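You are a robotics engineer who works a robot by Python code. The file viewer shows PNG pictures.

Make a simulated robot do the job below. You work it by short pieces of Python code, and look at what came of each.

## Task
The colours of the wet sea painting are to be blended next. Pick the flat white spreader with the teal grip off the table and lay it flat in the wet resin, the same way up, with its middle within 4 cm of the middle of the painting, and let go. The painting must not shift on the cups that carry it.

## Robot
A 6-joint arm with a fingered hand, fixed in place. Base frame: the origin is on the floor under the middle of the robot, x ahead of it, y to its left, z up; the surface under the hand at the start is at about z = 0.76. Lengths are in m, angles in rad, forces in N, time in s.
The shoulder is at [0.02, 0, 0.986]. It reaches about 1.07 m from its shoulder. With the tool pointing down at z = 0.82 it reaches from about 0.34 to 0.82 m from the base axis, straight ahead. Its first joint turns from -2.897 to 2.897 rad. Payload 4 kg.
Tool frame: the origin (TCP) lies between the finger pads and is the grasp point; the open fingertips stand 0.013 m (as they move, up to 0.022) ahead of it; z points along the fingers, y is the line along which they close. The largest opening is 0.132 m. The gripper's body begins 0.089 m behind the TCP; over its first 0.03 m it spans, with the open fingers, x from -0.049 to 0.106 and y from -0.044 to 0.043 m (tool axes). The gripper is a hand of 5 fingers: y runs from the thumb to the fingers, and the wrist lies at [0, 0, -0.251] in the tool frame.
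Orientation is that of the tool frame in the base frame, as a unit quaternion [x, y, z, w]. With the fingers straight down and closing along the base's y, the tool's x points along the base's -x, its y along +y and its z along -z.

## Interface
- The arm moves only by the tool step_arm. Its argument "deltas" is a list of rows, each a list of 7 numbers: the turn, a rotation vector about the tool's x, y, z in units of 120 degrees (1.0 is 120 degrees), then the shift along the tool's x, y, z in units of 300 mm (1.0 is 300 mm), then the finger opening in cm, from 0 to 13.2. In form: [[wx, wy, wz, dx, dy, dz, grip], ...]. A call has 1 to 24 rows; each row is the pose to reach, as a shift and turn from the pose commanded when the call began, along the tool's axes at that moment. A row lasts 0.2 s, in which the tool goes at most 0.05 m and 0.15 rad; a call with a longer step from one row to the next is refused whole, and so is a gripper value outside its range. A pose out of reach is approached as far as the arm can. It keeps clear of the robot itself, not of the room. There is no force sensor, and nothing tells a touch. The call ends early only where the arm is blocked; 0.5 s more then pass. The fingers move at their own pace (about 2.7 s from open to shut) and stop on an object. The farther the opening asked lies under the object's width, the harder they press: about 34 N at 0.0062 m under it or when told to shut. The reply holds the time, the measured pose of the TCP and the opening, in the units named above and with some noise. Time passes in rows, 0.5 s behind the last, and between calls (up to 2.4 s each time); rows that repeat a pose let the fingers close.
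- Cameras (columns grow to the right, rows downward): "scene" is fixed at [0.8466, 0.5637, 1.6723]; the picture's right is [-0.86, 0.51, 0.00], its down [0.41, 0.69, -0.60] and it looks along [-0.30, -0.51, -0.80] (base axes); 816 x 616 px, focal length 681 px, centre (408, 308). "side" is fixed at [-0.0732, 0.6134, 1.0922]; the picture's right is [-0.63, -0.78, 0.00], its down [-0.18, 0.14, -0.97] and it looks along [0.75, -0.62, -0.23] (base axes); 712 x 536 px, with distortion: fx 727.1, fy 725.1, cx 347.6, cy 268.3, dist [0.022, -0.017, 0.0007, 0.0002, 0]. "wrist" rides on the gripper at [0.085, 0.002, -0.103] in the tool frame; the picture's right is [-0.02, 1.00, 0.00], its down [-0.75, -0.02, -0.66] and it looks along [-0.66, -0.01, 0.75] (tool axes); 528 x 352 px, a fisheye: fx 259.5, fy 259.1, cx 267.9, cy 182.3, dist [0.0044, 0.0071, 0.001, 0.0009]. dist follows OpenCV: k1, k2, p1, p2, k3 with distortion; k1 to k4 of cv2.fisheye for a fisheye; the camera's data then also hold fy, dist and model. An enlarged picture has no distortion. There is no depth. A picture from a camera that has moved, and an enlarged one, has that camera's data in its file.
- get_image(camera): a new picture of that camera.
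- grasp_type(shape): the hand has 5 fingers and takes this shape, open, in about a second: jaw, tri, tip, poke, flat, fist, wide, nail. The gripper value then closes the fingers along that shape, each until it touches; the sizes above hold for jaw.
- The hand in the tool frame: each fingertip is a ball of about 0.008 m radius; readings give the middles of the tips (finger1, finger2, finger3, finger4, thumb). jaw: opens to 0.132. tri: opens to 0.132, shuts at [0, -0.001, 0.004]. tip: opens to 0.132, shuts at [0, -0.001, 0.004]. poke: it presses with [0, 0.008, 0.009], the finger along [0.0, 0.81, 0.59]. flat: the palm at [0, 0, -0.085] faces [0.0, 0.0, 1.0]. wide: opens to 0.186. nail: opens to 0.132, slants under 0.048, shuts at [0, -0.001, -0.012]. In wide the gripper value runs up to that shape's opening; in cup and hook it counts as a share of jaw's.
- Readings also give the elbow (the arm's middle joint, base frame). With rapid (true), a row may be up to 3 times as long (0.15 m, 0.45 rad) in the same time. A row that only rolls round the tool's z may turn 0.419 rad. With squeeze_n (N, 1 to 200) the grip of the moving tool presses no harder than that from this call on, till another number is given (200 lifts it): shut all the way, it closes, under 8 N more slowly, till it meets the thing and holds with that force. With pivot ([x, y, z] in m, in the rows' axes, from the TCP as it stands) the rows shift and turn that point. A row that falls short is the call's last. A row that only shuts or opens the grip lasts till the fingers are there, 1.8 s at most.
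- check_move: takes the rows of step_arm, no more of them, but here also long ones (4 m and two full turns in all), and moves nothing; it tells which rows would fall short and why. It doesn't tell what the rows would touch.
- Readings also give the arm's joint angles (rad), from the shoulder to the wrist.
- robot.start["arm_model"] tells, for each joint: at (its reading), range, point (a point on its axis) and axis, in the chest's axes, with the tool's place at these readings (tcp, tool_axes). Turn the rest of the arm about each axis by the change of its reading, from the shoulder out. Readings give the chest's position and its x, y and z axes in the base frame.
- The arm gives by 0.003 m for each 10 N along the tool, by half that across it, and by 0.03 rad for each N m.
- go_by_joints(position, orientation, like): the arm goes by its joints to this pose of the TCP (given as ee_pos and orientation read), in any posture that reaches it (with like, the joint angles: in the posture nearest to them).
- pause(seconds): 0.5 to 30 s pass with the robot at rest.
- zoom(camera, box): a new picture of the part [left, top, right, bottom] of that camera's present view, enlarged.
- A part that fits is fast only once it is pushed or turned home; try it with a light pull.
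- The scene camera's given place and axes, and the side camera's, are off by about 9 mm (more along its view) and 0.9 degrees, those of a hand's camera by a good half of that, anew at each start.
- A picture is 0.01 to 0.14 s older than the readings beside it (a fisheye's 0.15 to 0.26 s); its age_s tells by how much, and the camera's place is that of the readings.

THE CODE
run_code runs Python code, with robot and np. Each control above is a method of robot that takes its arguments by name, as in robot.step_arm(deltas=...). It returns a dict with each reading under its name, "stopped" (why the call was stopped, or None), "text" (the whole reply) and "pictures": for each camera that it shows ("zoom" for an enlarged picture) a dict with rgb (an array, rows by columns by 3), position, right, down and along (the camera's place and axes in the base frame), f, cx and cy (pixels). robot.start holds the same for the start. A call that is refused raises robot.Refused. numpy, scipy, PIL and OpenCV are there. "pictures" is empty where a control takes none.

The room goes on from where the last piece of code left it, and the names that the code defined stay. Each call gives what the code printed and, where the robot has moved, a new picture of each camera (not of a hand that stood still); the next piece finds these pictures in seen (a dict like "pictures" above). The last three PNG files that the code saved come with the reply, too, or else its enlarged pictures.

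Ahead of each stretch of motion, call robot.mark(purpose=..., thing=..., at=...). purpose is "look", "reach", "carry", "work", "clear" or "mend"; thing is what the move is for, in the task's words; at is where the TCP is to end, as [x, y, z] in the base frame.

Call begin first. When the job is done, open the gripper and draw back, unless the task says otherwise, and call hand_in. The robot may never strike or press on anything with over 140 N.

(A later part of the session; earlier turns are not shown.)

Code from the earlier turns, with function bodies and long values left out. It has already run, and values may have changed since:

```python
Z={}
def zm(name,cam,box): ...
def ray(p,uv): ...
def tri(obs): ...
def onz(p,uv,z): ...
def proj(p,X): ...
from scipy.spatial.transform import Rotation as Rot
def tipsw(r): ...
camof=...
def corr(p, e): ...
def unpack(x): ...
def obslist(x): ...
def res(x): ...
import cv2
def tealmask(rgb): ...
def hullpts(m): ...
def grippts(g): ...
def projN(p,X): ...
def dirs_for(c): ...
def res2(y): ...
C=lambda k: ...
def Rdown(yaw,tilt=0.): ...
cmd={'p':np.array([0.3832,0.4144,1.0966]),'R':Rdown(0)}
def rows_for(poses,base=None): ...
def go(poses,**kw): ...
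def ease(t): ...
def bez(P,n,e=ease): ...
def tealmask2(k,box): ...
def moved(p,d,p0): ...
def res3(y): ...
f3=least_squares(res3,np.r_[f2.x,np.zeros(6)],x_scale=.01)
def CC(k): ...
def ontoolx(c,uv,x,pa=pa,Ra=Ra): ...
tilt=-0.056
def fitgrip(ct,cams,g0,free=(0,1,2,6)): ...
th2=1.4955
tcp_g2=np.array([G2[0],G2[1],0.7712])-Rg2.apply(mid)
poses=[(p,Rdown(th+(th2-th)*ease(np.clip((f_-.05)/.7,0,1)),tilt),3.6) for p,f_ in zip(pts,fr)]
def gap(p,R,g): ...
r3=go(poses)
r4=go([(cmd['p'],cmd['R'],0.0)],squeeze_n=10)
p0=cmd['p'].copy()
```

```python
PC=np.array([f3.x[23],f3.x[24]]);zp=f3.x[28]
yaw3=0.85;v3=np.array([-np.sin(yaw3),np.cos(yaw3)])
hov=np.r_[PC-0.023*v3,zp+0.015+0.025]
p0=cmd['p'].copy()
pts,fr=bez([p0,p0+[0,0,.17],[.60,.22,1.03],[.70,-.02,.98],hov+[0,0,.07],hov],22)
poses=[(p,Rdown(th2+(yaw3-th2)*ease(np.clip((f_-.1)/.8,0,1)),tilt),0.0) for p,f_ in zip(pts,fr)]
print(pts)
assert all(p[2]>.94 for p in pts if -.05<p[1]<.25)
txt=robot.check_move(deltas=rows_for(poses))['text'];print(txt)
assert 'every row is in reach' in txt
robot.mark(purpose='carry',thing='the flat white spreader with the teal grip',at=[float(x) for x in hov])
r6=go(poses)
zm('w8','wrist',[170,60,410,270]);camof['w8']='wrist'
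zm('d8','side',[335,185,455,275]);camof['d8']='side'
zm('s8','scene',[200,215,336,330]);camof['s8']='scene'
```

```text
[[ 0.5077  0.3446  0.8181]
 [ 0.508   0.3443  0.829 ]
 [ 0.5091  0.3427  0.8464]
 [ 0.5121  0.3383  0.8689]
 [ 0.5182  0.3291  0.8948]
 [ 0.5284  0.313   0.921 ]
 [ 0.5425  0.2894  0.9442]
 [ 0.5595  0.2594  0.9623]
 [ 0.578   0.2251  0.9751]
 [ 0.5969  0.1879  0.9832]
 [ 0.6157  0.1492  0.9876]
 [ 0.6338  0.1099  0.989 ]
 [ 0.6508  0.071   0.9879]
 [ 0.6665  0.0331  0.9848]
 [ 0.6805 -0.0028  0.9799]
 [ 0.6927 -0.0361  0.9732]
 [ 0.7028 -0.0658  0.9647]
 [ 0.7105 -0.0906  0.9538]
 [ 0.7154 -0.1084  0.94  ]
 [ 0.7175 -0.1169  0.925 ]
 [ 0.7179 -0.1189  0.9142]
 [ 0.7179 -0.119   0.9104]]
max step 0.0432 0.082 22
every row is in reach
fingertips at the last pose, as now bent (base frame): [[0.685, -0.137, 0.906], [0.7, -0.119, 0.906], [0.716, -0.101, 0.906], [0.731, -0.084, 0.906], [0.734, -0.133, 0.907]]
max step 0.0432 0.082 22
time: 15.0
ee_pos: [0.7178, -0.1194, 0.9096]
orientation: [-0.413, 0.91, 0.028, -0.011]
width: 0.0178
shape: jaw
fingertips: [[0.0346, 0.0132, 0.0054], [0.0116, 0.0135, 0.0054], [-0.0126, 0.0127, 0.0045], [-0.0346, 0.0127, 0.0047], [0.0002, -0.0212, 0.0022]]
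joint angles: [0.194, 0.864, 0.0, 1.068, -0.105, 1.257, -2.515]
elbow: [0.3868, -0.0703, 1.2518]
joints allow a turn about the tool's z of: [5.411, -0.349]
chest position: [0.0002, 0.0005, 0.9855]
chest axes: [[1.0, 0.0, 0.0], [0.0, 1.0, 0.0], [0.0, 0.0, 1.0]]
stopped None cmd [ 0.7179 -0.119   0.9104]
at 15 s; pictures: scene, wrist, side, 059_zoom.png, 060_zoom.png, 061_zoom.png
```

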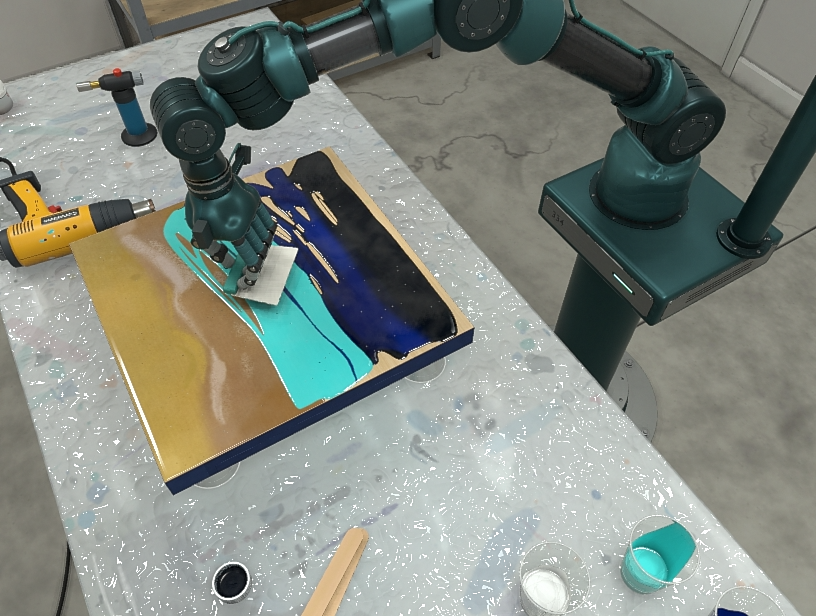

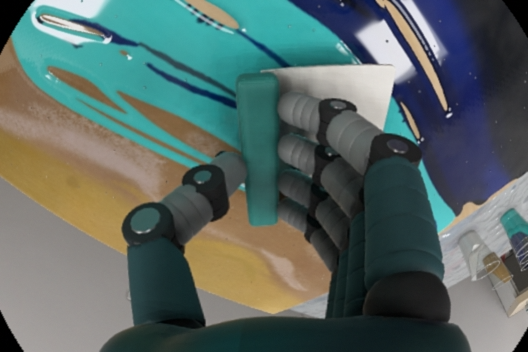

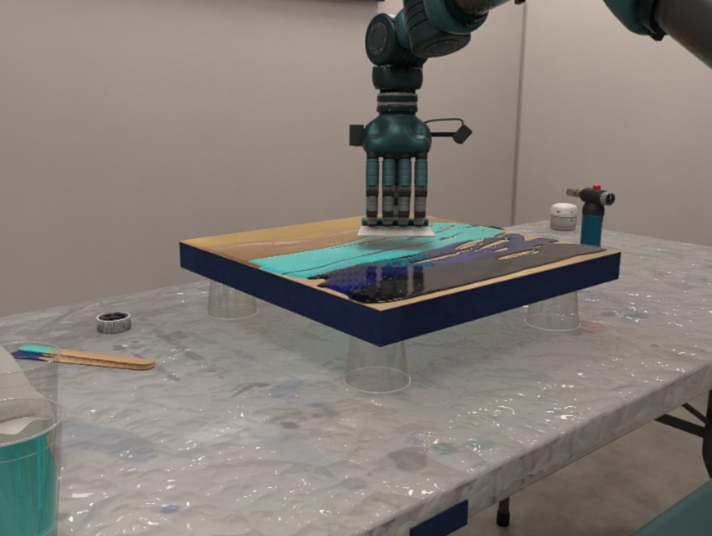

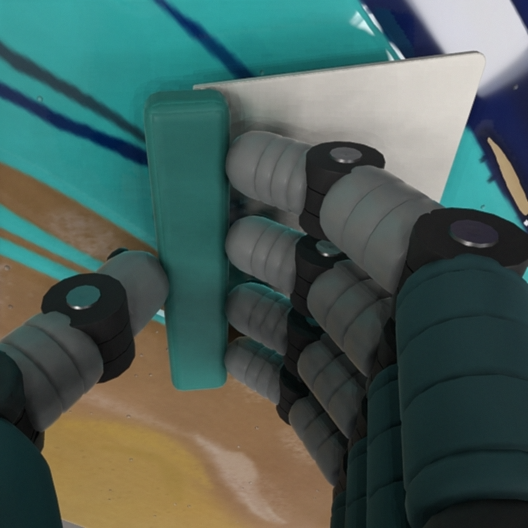

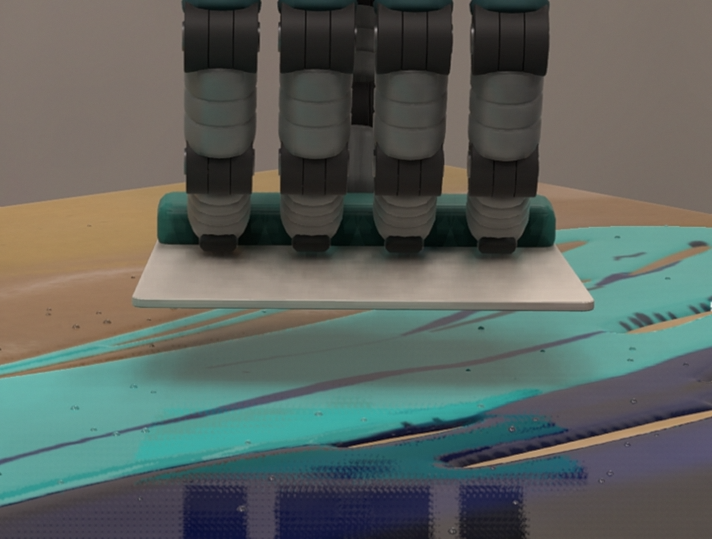

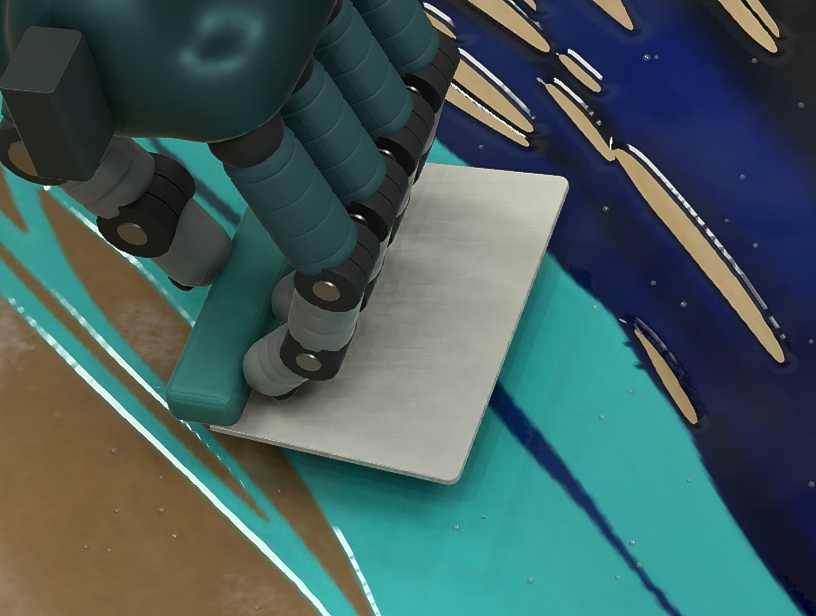

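```python
cs,cd=C('s8'),C('d8')
A3=tri([(cs,(571,177)),(cd,(595,303))]);B3=tri([(cs,(459,482)),(cd,(131,300))]);print('blade tips top',A3,B3)
print('blade root',tri([(cs,(209,424)),(cd,(160,241))]))
# bubbles on the resin, seen from the scene camera, predicted in the side camera for several heights
for uv in[(457,527),(484,517),(531,580),(654,283),(683,303),(601,418),(606,208),(176,535),(113,451),(632,541)]:
    X=onz(cs,uv,zp);X2=onz(cs,uv,zp+.003);print(uv,X,proj(cd,X).round(0),proj(cd,X2).round(0))
print('wood spot tips',tri([(cs,(783,362)),(cd,(465,467))]),tri([(cs,(695,423)),(cd,(340,446))]))
# tool check
R6=Rot.from_quat(r6['orientation']);p6=np.array(r6['ee_pos'])
print(tipsw(r6));print(projN(cs,tipsw(r6)).round(0),projN(cd,tipsw(r6)).round(0))
zm('d9','side',[365,235,440,275]);camof['d9']='side'
zm('w9','wrist',[20,0,330,170]);camof['w9']='wrist'
zm('s9','scene',[160,170,320,300]);camof['s9']='scene'
```

```text
blade tips top (array([ 0.6304, -0.1182,  0.896 ]), [0.0002, 0.0002]) (array([ 0.7026, -0.0349,  0.8957]), [0.0001, 0.0001])
blade root (array([ 0.7525, -0.0864,  0.8969]), [0.0, 0.0])
(457, 527) [ 0.7047 -0.0407  0.8704] [143. 399.] [135. 387.]
(484, 517) [ 0.697  -0.0401  0.8704] [162. 404.] [154. 393.]
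(531, 580) [ 0.6949 -0.0142  0.8704] [ 84. 421.] [ 76. 409.]
(654, 283) [ 0.6202 -0.0919  0.8704] [545. 430.] [535. 419.]
(683, 303) [ 0.6164 -0.0809  0.8704] [523. 440.] [514. 428.]
(601, 418) [ 0.6546 -0.0549  0.8704] [328. 427.] [319. 415.]
(606, 208) [ 0.6196 -0.1249  0.8704] [645. 412.] [635. 400.]
(176, 535) [ 0.7716 -0.0773  0.8704] [ 84. 336.] [ 76. 325.]
(113, 451) [ 0.7758 -0.1135  0.8704] [180. 316.] [172. 306.]
(632, 541) [ 0.6658 -0.0121  0.8704] [158. 444.] [149. 432.]
wood spot tips (array([ 0.6016, -0.047 ,  0.8713]), [0.0006, 0.0006]) (array([ 0.6332, -0.0389,  0.8719]), [0.0, 0.0])
[[ 0.6849 -0.1365  0.9049]
 [ 0.6998 -0.119   0.905 ]
 [ 0.7164 -0.1014  0.9059]
 [ 0.7308 -0.0848  0.9058]
 [ 0.7335 -0.1334  0.9061]]
[[362. 189.]
 [338. 250.]
 [306. 313.]
 [280. 375.]
 [203. 260.]] [[490. 225.]
 [397. 224.]
 [300. 219.]
 [212. 219.]
 [348. 196.]]
at 15 s; pictures: 063_zoom.png, 064_zoom.png, 065_zoom.png
```

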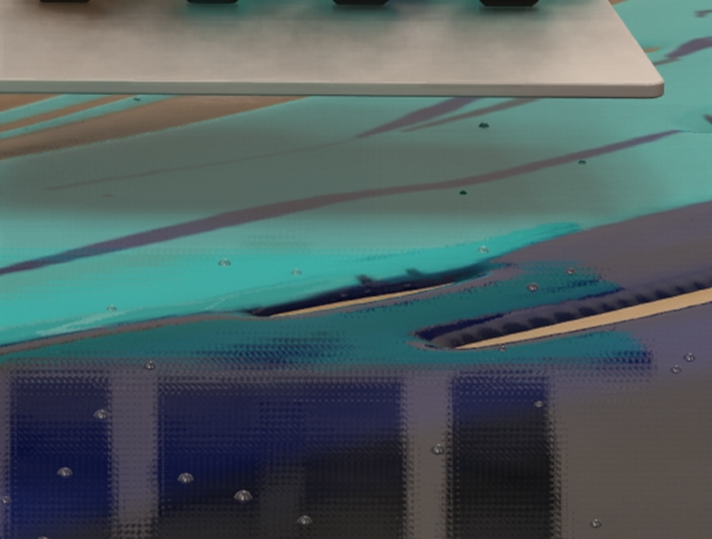

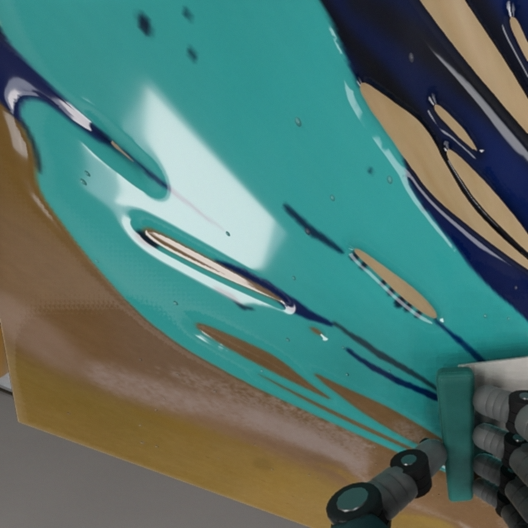

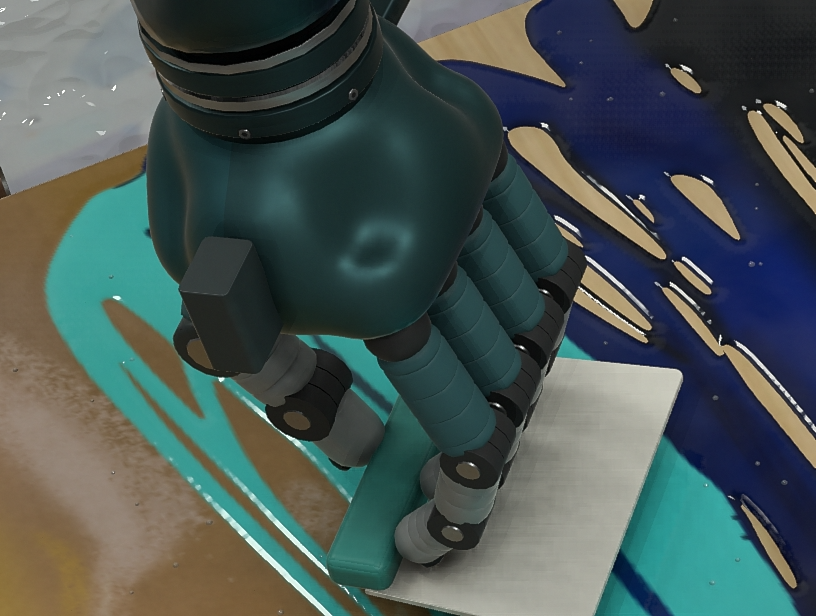

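```python
p0=cmd['p'].copy()
robot.mark(purpose='carry',thing='the flat white spreader with the teal grip',at=[float(x) for x in p0-[0,0,.022]])
r7=go([(p0-[0,0,dz],cmd['R'],0.0) for dz in(.005,.012,.0175,.0205,.022)])
print(tipsw(r7))
zm('w10','wrist',[170,60,410,270]);camof['w10']='wrist'
zm('d10','side',[335,185,455,275]);camof['d10']='side'
zm('s10','scene',[200,215,336,330]);camof['s10']='scene'
```

```text
max step 0.007 0.0 5
time: 16.2
ee_pos: [0.717, -0.1187, 0.8888]
orientation: [-0.413, 0.91, 0.028, -0.012]
width: 0.0178
shape: jaw
fingertips: [[0.0346, 0.0132, 0.0054], [0.0116, 0.0135, 0.0054], [-0.0126, 0.0127, 0.0045], [-0.0346, 0.0127, 0.0047], [0.0002, -0.0212, 0.0022]]
joint angles: [0.192, 0.881, 0.0, 1.093, -0.093, 1.215, -2.527]
elbow: [0.389, -0.0703, 1.2468]
joints allow a turn about the tool's z of: [5.411, -0.349]
chest position: [0.0002, 0.0005, 0.9855]
chest axes: [[1.0, 0.0, 0.0], [0.0, 1.0, 0.0], [0.0, 0.0, 1.0]]
stopped None cmd [ 0.7179 -0.119   0.8884]
[[ 0.6841 -0.1358  0.8842]
 [ 0.699  -0.1183  0.8842]
 [ 0.7156 -0.1007  0.8851]
 [ 0.73   -0.0841  0.8849]
 [ 0.7327 -0.1327  0.8853]]
at 16 s; pictures: scene, wrist, side, 067_zoom.png, 068_zoom.png, 069_zoom.png
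```

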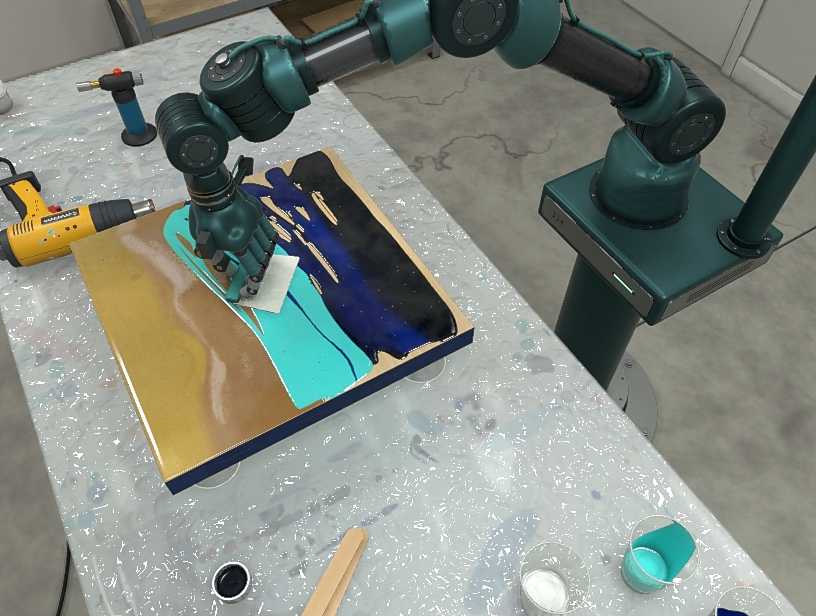

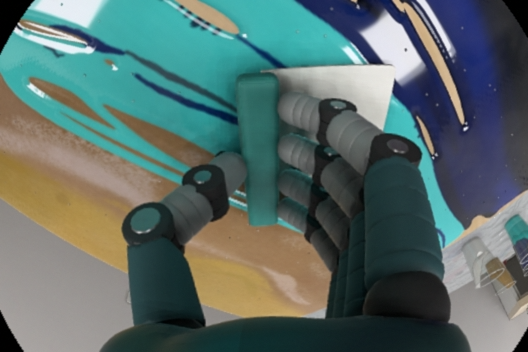

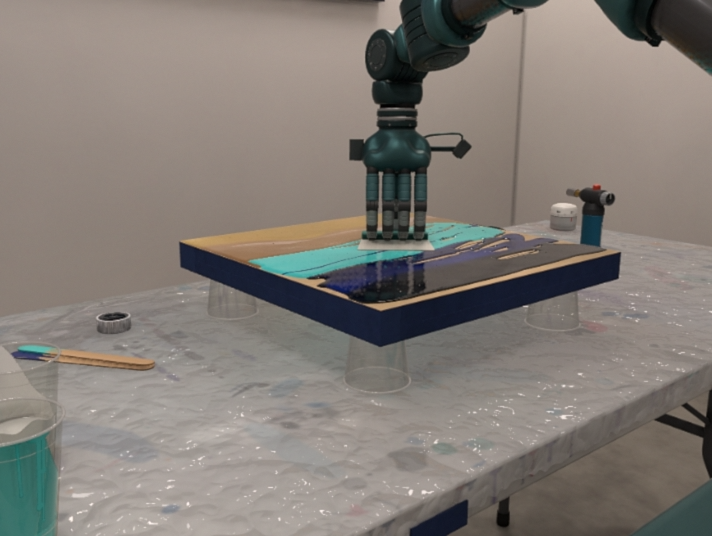

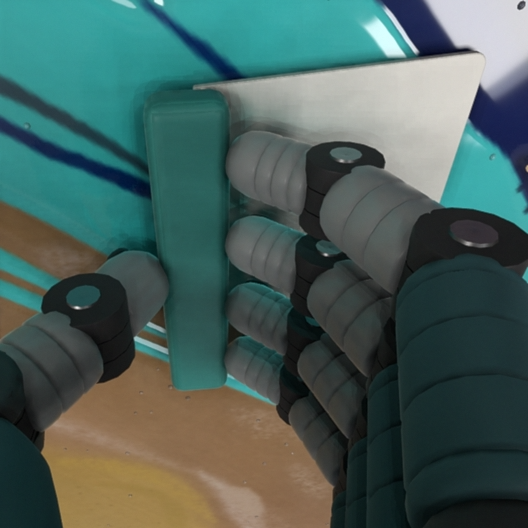

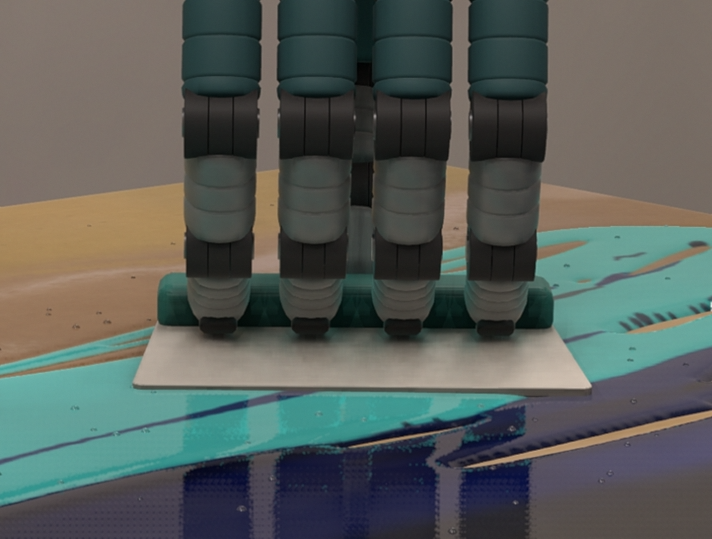

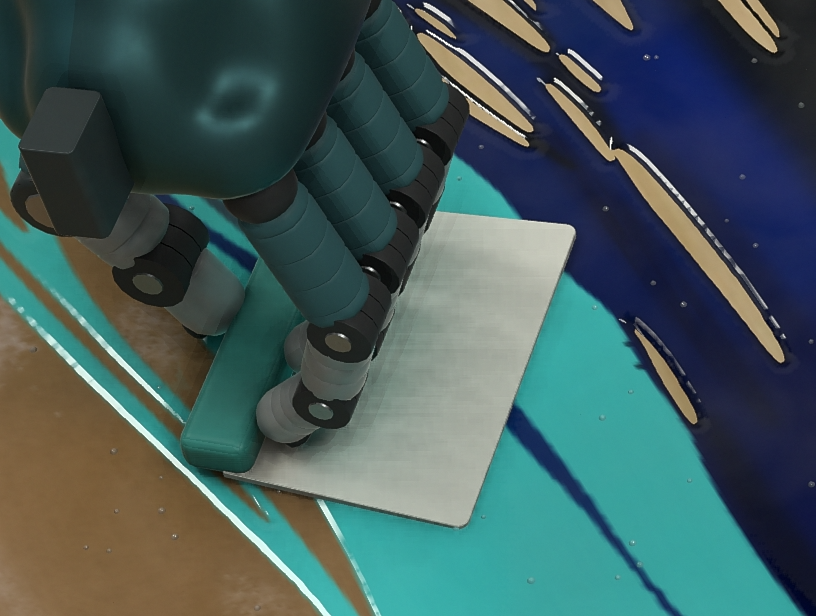

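```python
robot.mark(purpose='clear',thing='the flat white spreader with the teal grip',at=[float(x) for x in cmd['p']])
r8=go([(cmd['p'],cmd['R'],4.0)])
zm('w11','wrist',[170,60,410,270]);camof['w11']='wrist'
zm('d11','side',[335,185,455,275]);camof['d11']='side'
zm('s11','scene',[200,215,336,330]);camof['s11']='scene'
```

```text
max step 0.0 0.0 1
time: 17.7
ee_pos: [0.7176, -0.12, 0.888]
orientation: [-0.413, 0.91, 0.028, -0.012]
width: 0.0403
shape: jaw
fingertips: [[0.0348, 0.0284, 0.005], [0.0131, 0.0283, 0.005], [-0.0124, 0.0279, 0.0046], [-0.0355, 0.0284, 0.0056], [-0.0001, -0.0306, 0.0034]]
joint angles: [0.192, 0.883, 0.0, 1.094, -0.093, 1.213, -2.529]
elbow: [0.389, -0.0703, 1.2468]
joints allow a turn about the tool's z of: [5.411, -0.349]
chest position: [0.0002, 0.0005, 0.9855]
chest axes: [[1.0, 0.0, 0.0], [0.0, 1.0, 0.0], [0.0, 0.0, 1.0]]
stopped None cmd [ 0.7179 -0.119   0.8884]
at 18 s; pictures: scene, wrist, side, 072_zoom.png, 073_zoom.png, 074_zoom.png
```

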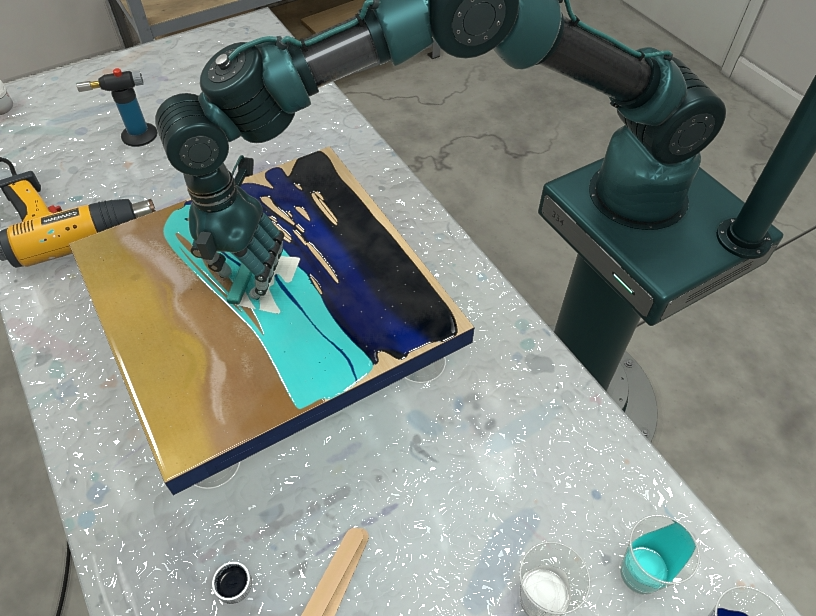

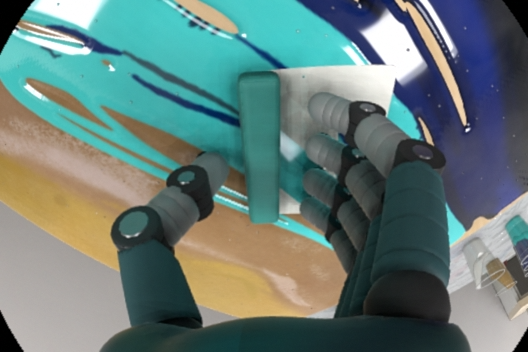

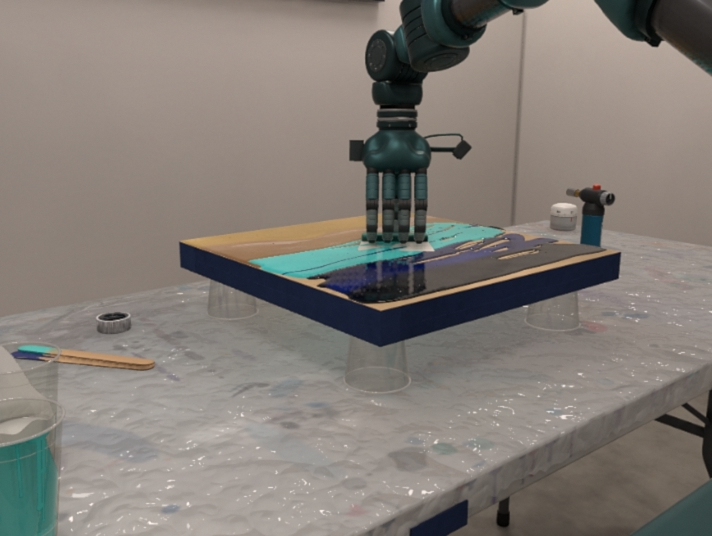

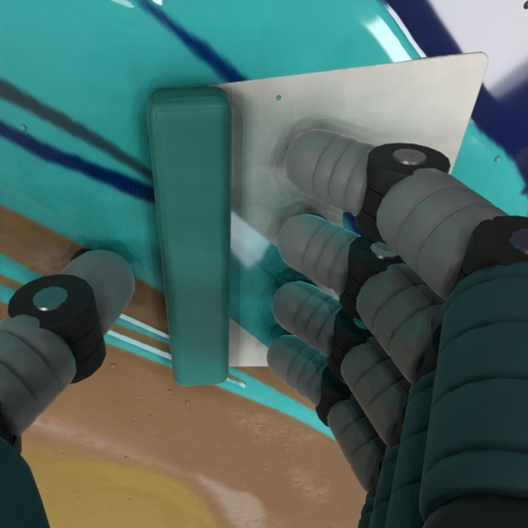

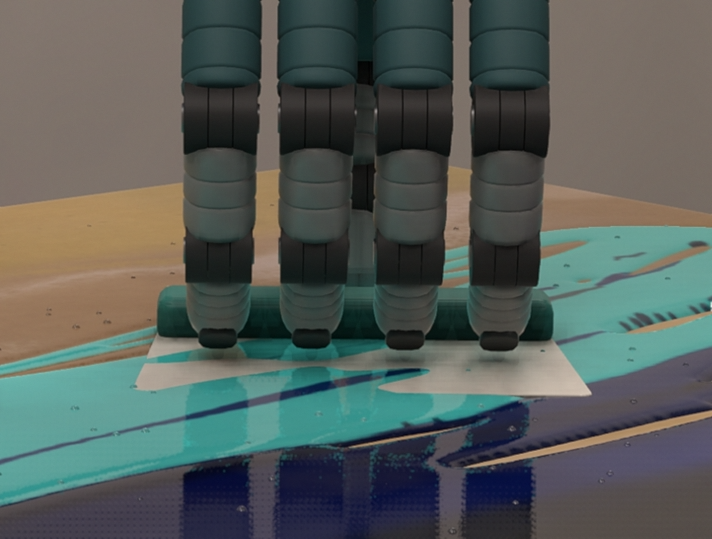

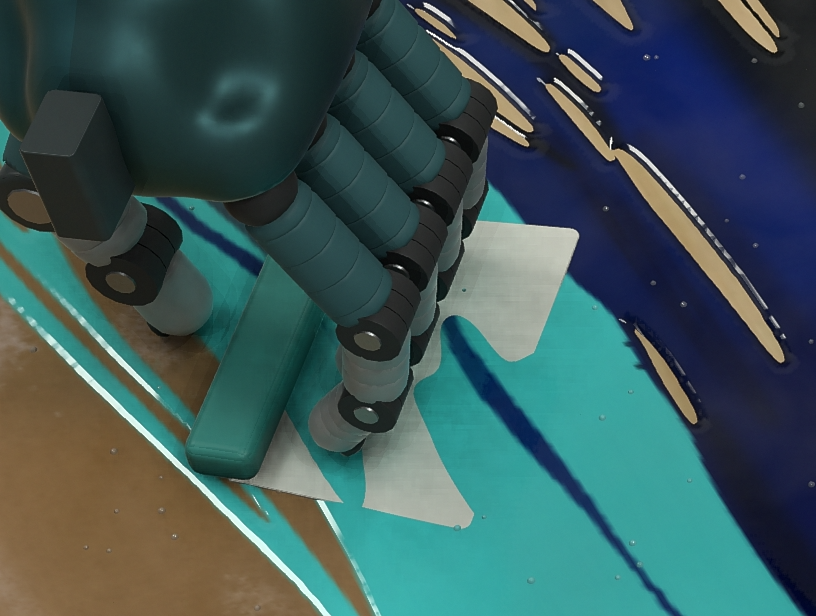

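```python
p0=cmd['p'].copy();end=p0+[-.05,.008,.17]
pts,fr=bez([p0,p0+[0,0,.09],p0+[0,0,.13],end],9)
poses=[(p,cmd['R'],4.0 if p[2]-p0[2]<.03 else 9.0) for p in pts]
robot.mark(purpose='clear',thing='the flat white spreader with the teal grip',at=[float(x) for x in end])
r9=go(poses)
zm('p_scene2','scene',[40,120,520,500]);camof['p_scene2']='scene'
zm('p_side2','side',[160,150,640,420]);camof['p_side2']='side'
zm('d12','side',[335,185,455,275]);camof['d12']='side'
zm('s12','scene',[200,215,336,330]);camof['s12']='scene'
```

```text
max step 0.0308 0.0 9
time: 19.9
ee_pos: [0.6667, -0.1115, 1.0587]
orientation: [-0.413, 0.91, 0.027, -0.01]
width: 0.0884
shape: jaw
fingertips: [[0.0347, 0.0527, 0.0048], [0.012, 0.0522, 0.0046], [-0.0118, 0.0528, 0.0053], [-0.0354, 0.0534, 0.006], [0.0, -0.0534, 0.0031]]
joint angles: [0.222, 0.665, 0.0, 1.045, -0.312, 1.475, -2.332]
elbow: [0.3234, -0.068, 1.3181]
joints allow a turn about the tool's z of: [5.411, -0.698]
chest position: [0.0002, 0.0005, 0.9855]
chest axes: [[1.0, 0.0, 0.0], [0.0, 1.0, 0.0], [0.0, 0.0, 1.0]]
stopped None cmd [ 0.6679 -0.111   1.0584]
at 20 s; pictures: scene, wrist, side, 078_zoom.png, 079_zoom.png, 080_zoom.png
```

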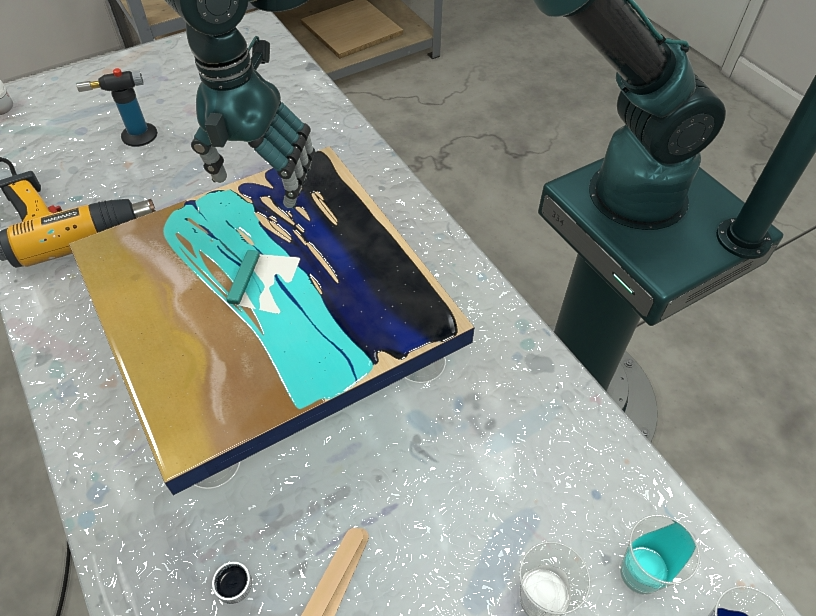

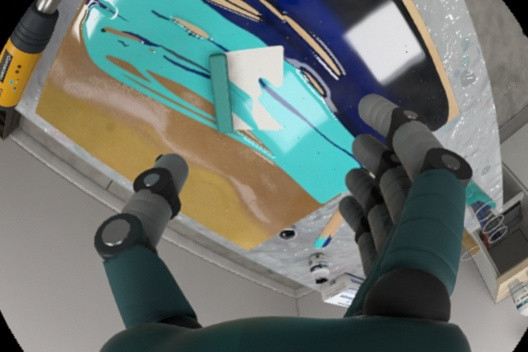

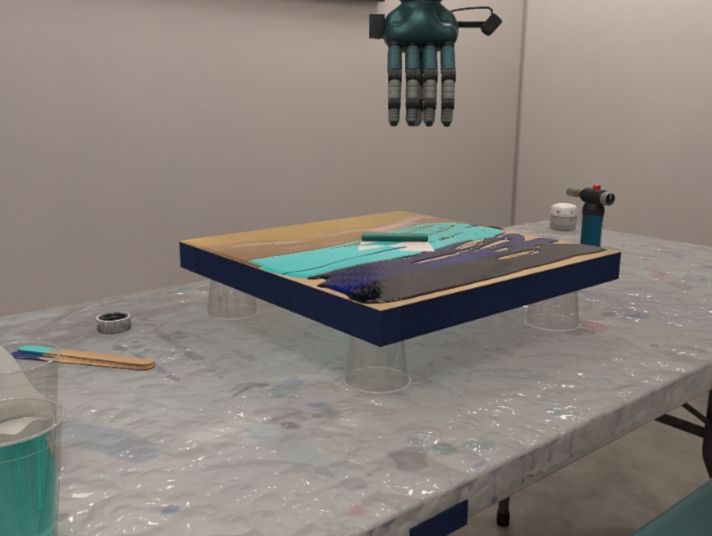

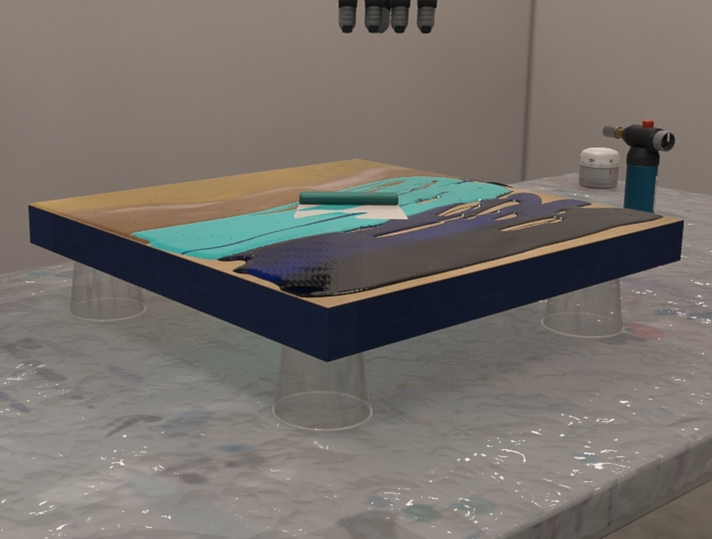

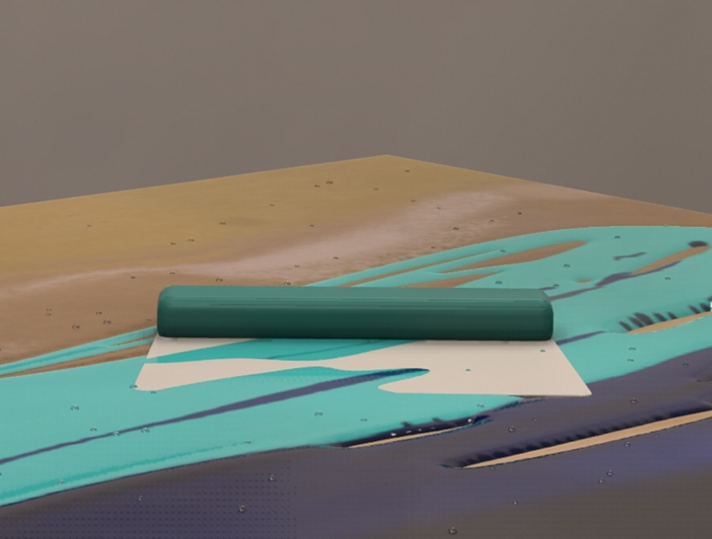

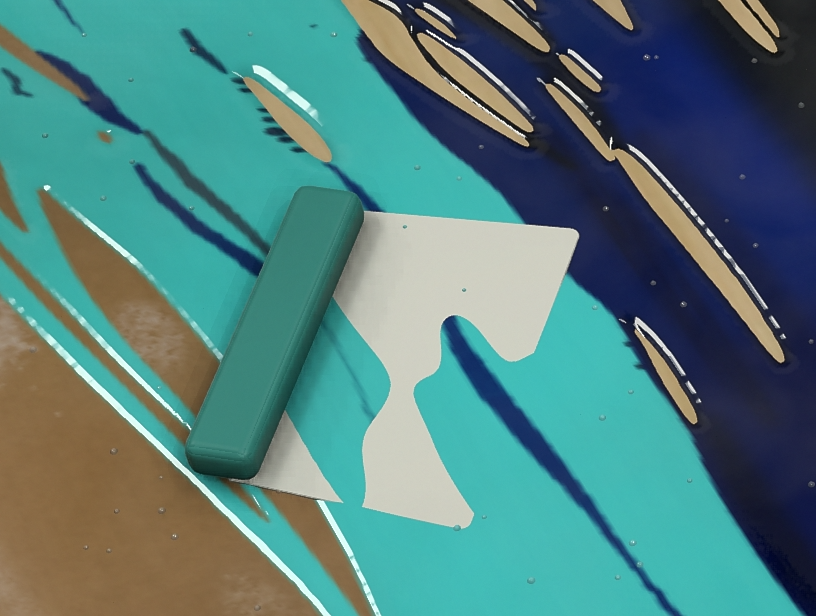

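```python
cs,cd=C('s12'),C('d12')
A4=tri([(cs,(581,229)),(cd,(593,396))])[0];B4=tri([(cs,(468,529)),(cd,(133,390))])[0];Rt=tri([(cs,(229,479)),(cd,(158,334))])[0]
print(A4,B4,Rt)
uu=(B4-A4)[:2];uu/=np.linalg.norm(uu);vv=np.array([-uu[1],uu[0]])
m=(A4+B4)[:2]/2-.041*vv;print('middle',m,'painting',PC,'dist',np.linalg.norm(m-PC))
def sh(a,b,uv,h=20):
    x,y=uv;y=min(y,Z[a]['rgb'].shape[0]-h)
    ca=cv2.cvtColor(Z[a]['rgb'],cv2.COLOR_RGB2GRAY).astype(np.float32)[y-h:y+h,x-h:x+h];cb=cv2.cvtColor(Z[b]['rgb'],cv2.COLOR_RGB2GRAY).astype(np.float32)[y-h:y+h,x-h:x+h]
    w=np.eye(2,3,dtype=np.float32);_,w=cv2.findTransformECC(ca,cb,w,cv2.MOTION_TRANSLATION);return w[:,2].round(2)
print([sh('p_scene','p_scene2',uv) for uv in[(722,340),(222,587),(67,201),(620,375)]])
print([sh('p_side','p_side2',uv) for uv in[(329,307),(28,204),(684,220)]])
```

```text
[ 0.6303 -0.1184  0.8734] [ 0.703  -0.0361  0.8735] [ 0.7522 -0.0858  0.873 ]
middle [ 0.6974 -0.1044] painting [ 0.7006 -0.1038] dist 0.0032841541432460045
[array([-0.05, -0.02], dtype=float32), array([ 0.02, -0.02], dtype=float32), array([-0.54, -0.09], dtype=float32), array([0.02, 0.05], dtype=float32)]
[array([0.11, 0.21], dtype=float32), array([-0.  , -0.03], dtype=float32), array([-0.09, -0.16], dtype=float32)]
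at 20 s; pictures: none, as the robot has not moved
```

Request:
hand_in()

```text
Handed in.
```

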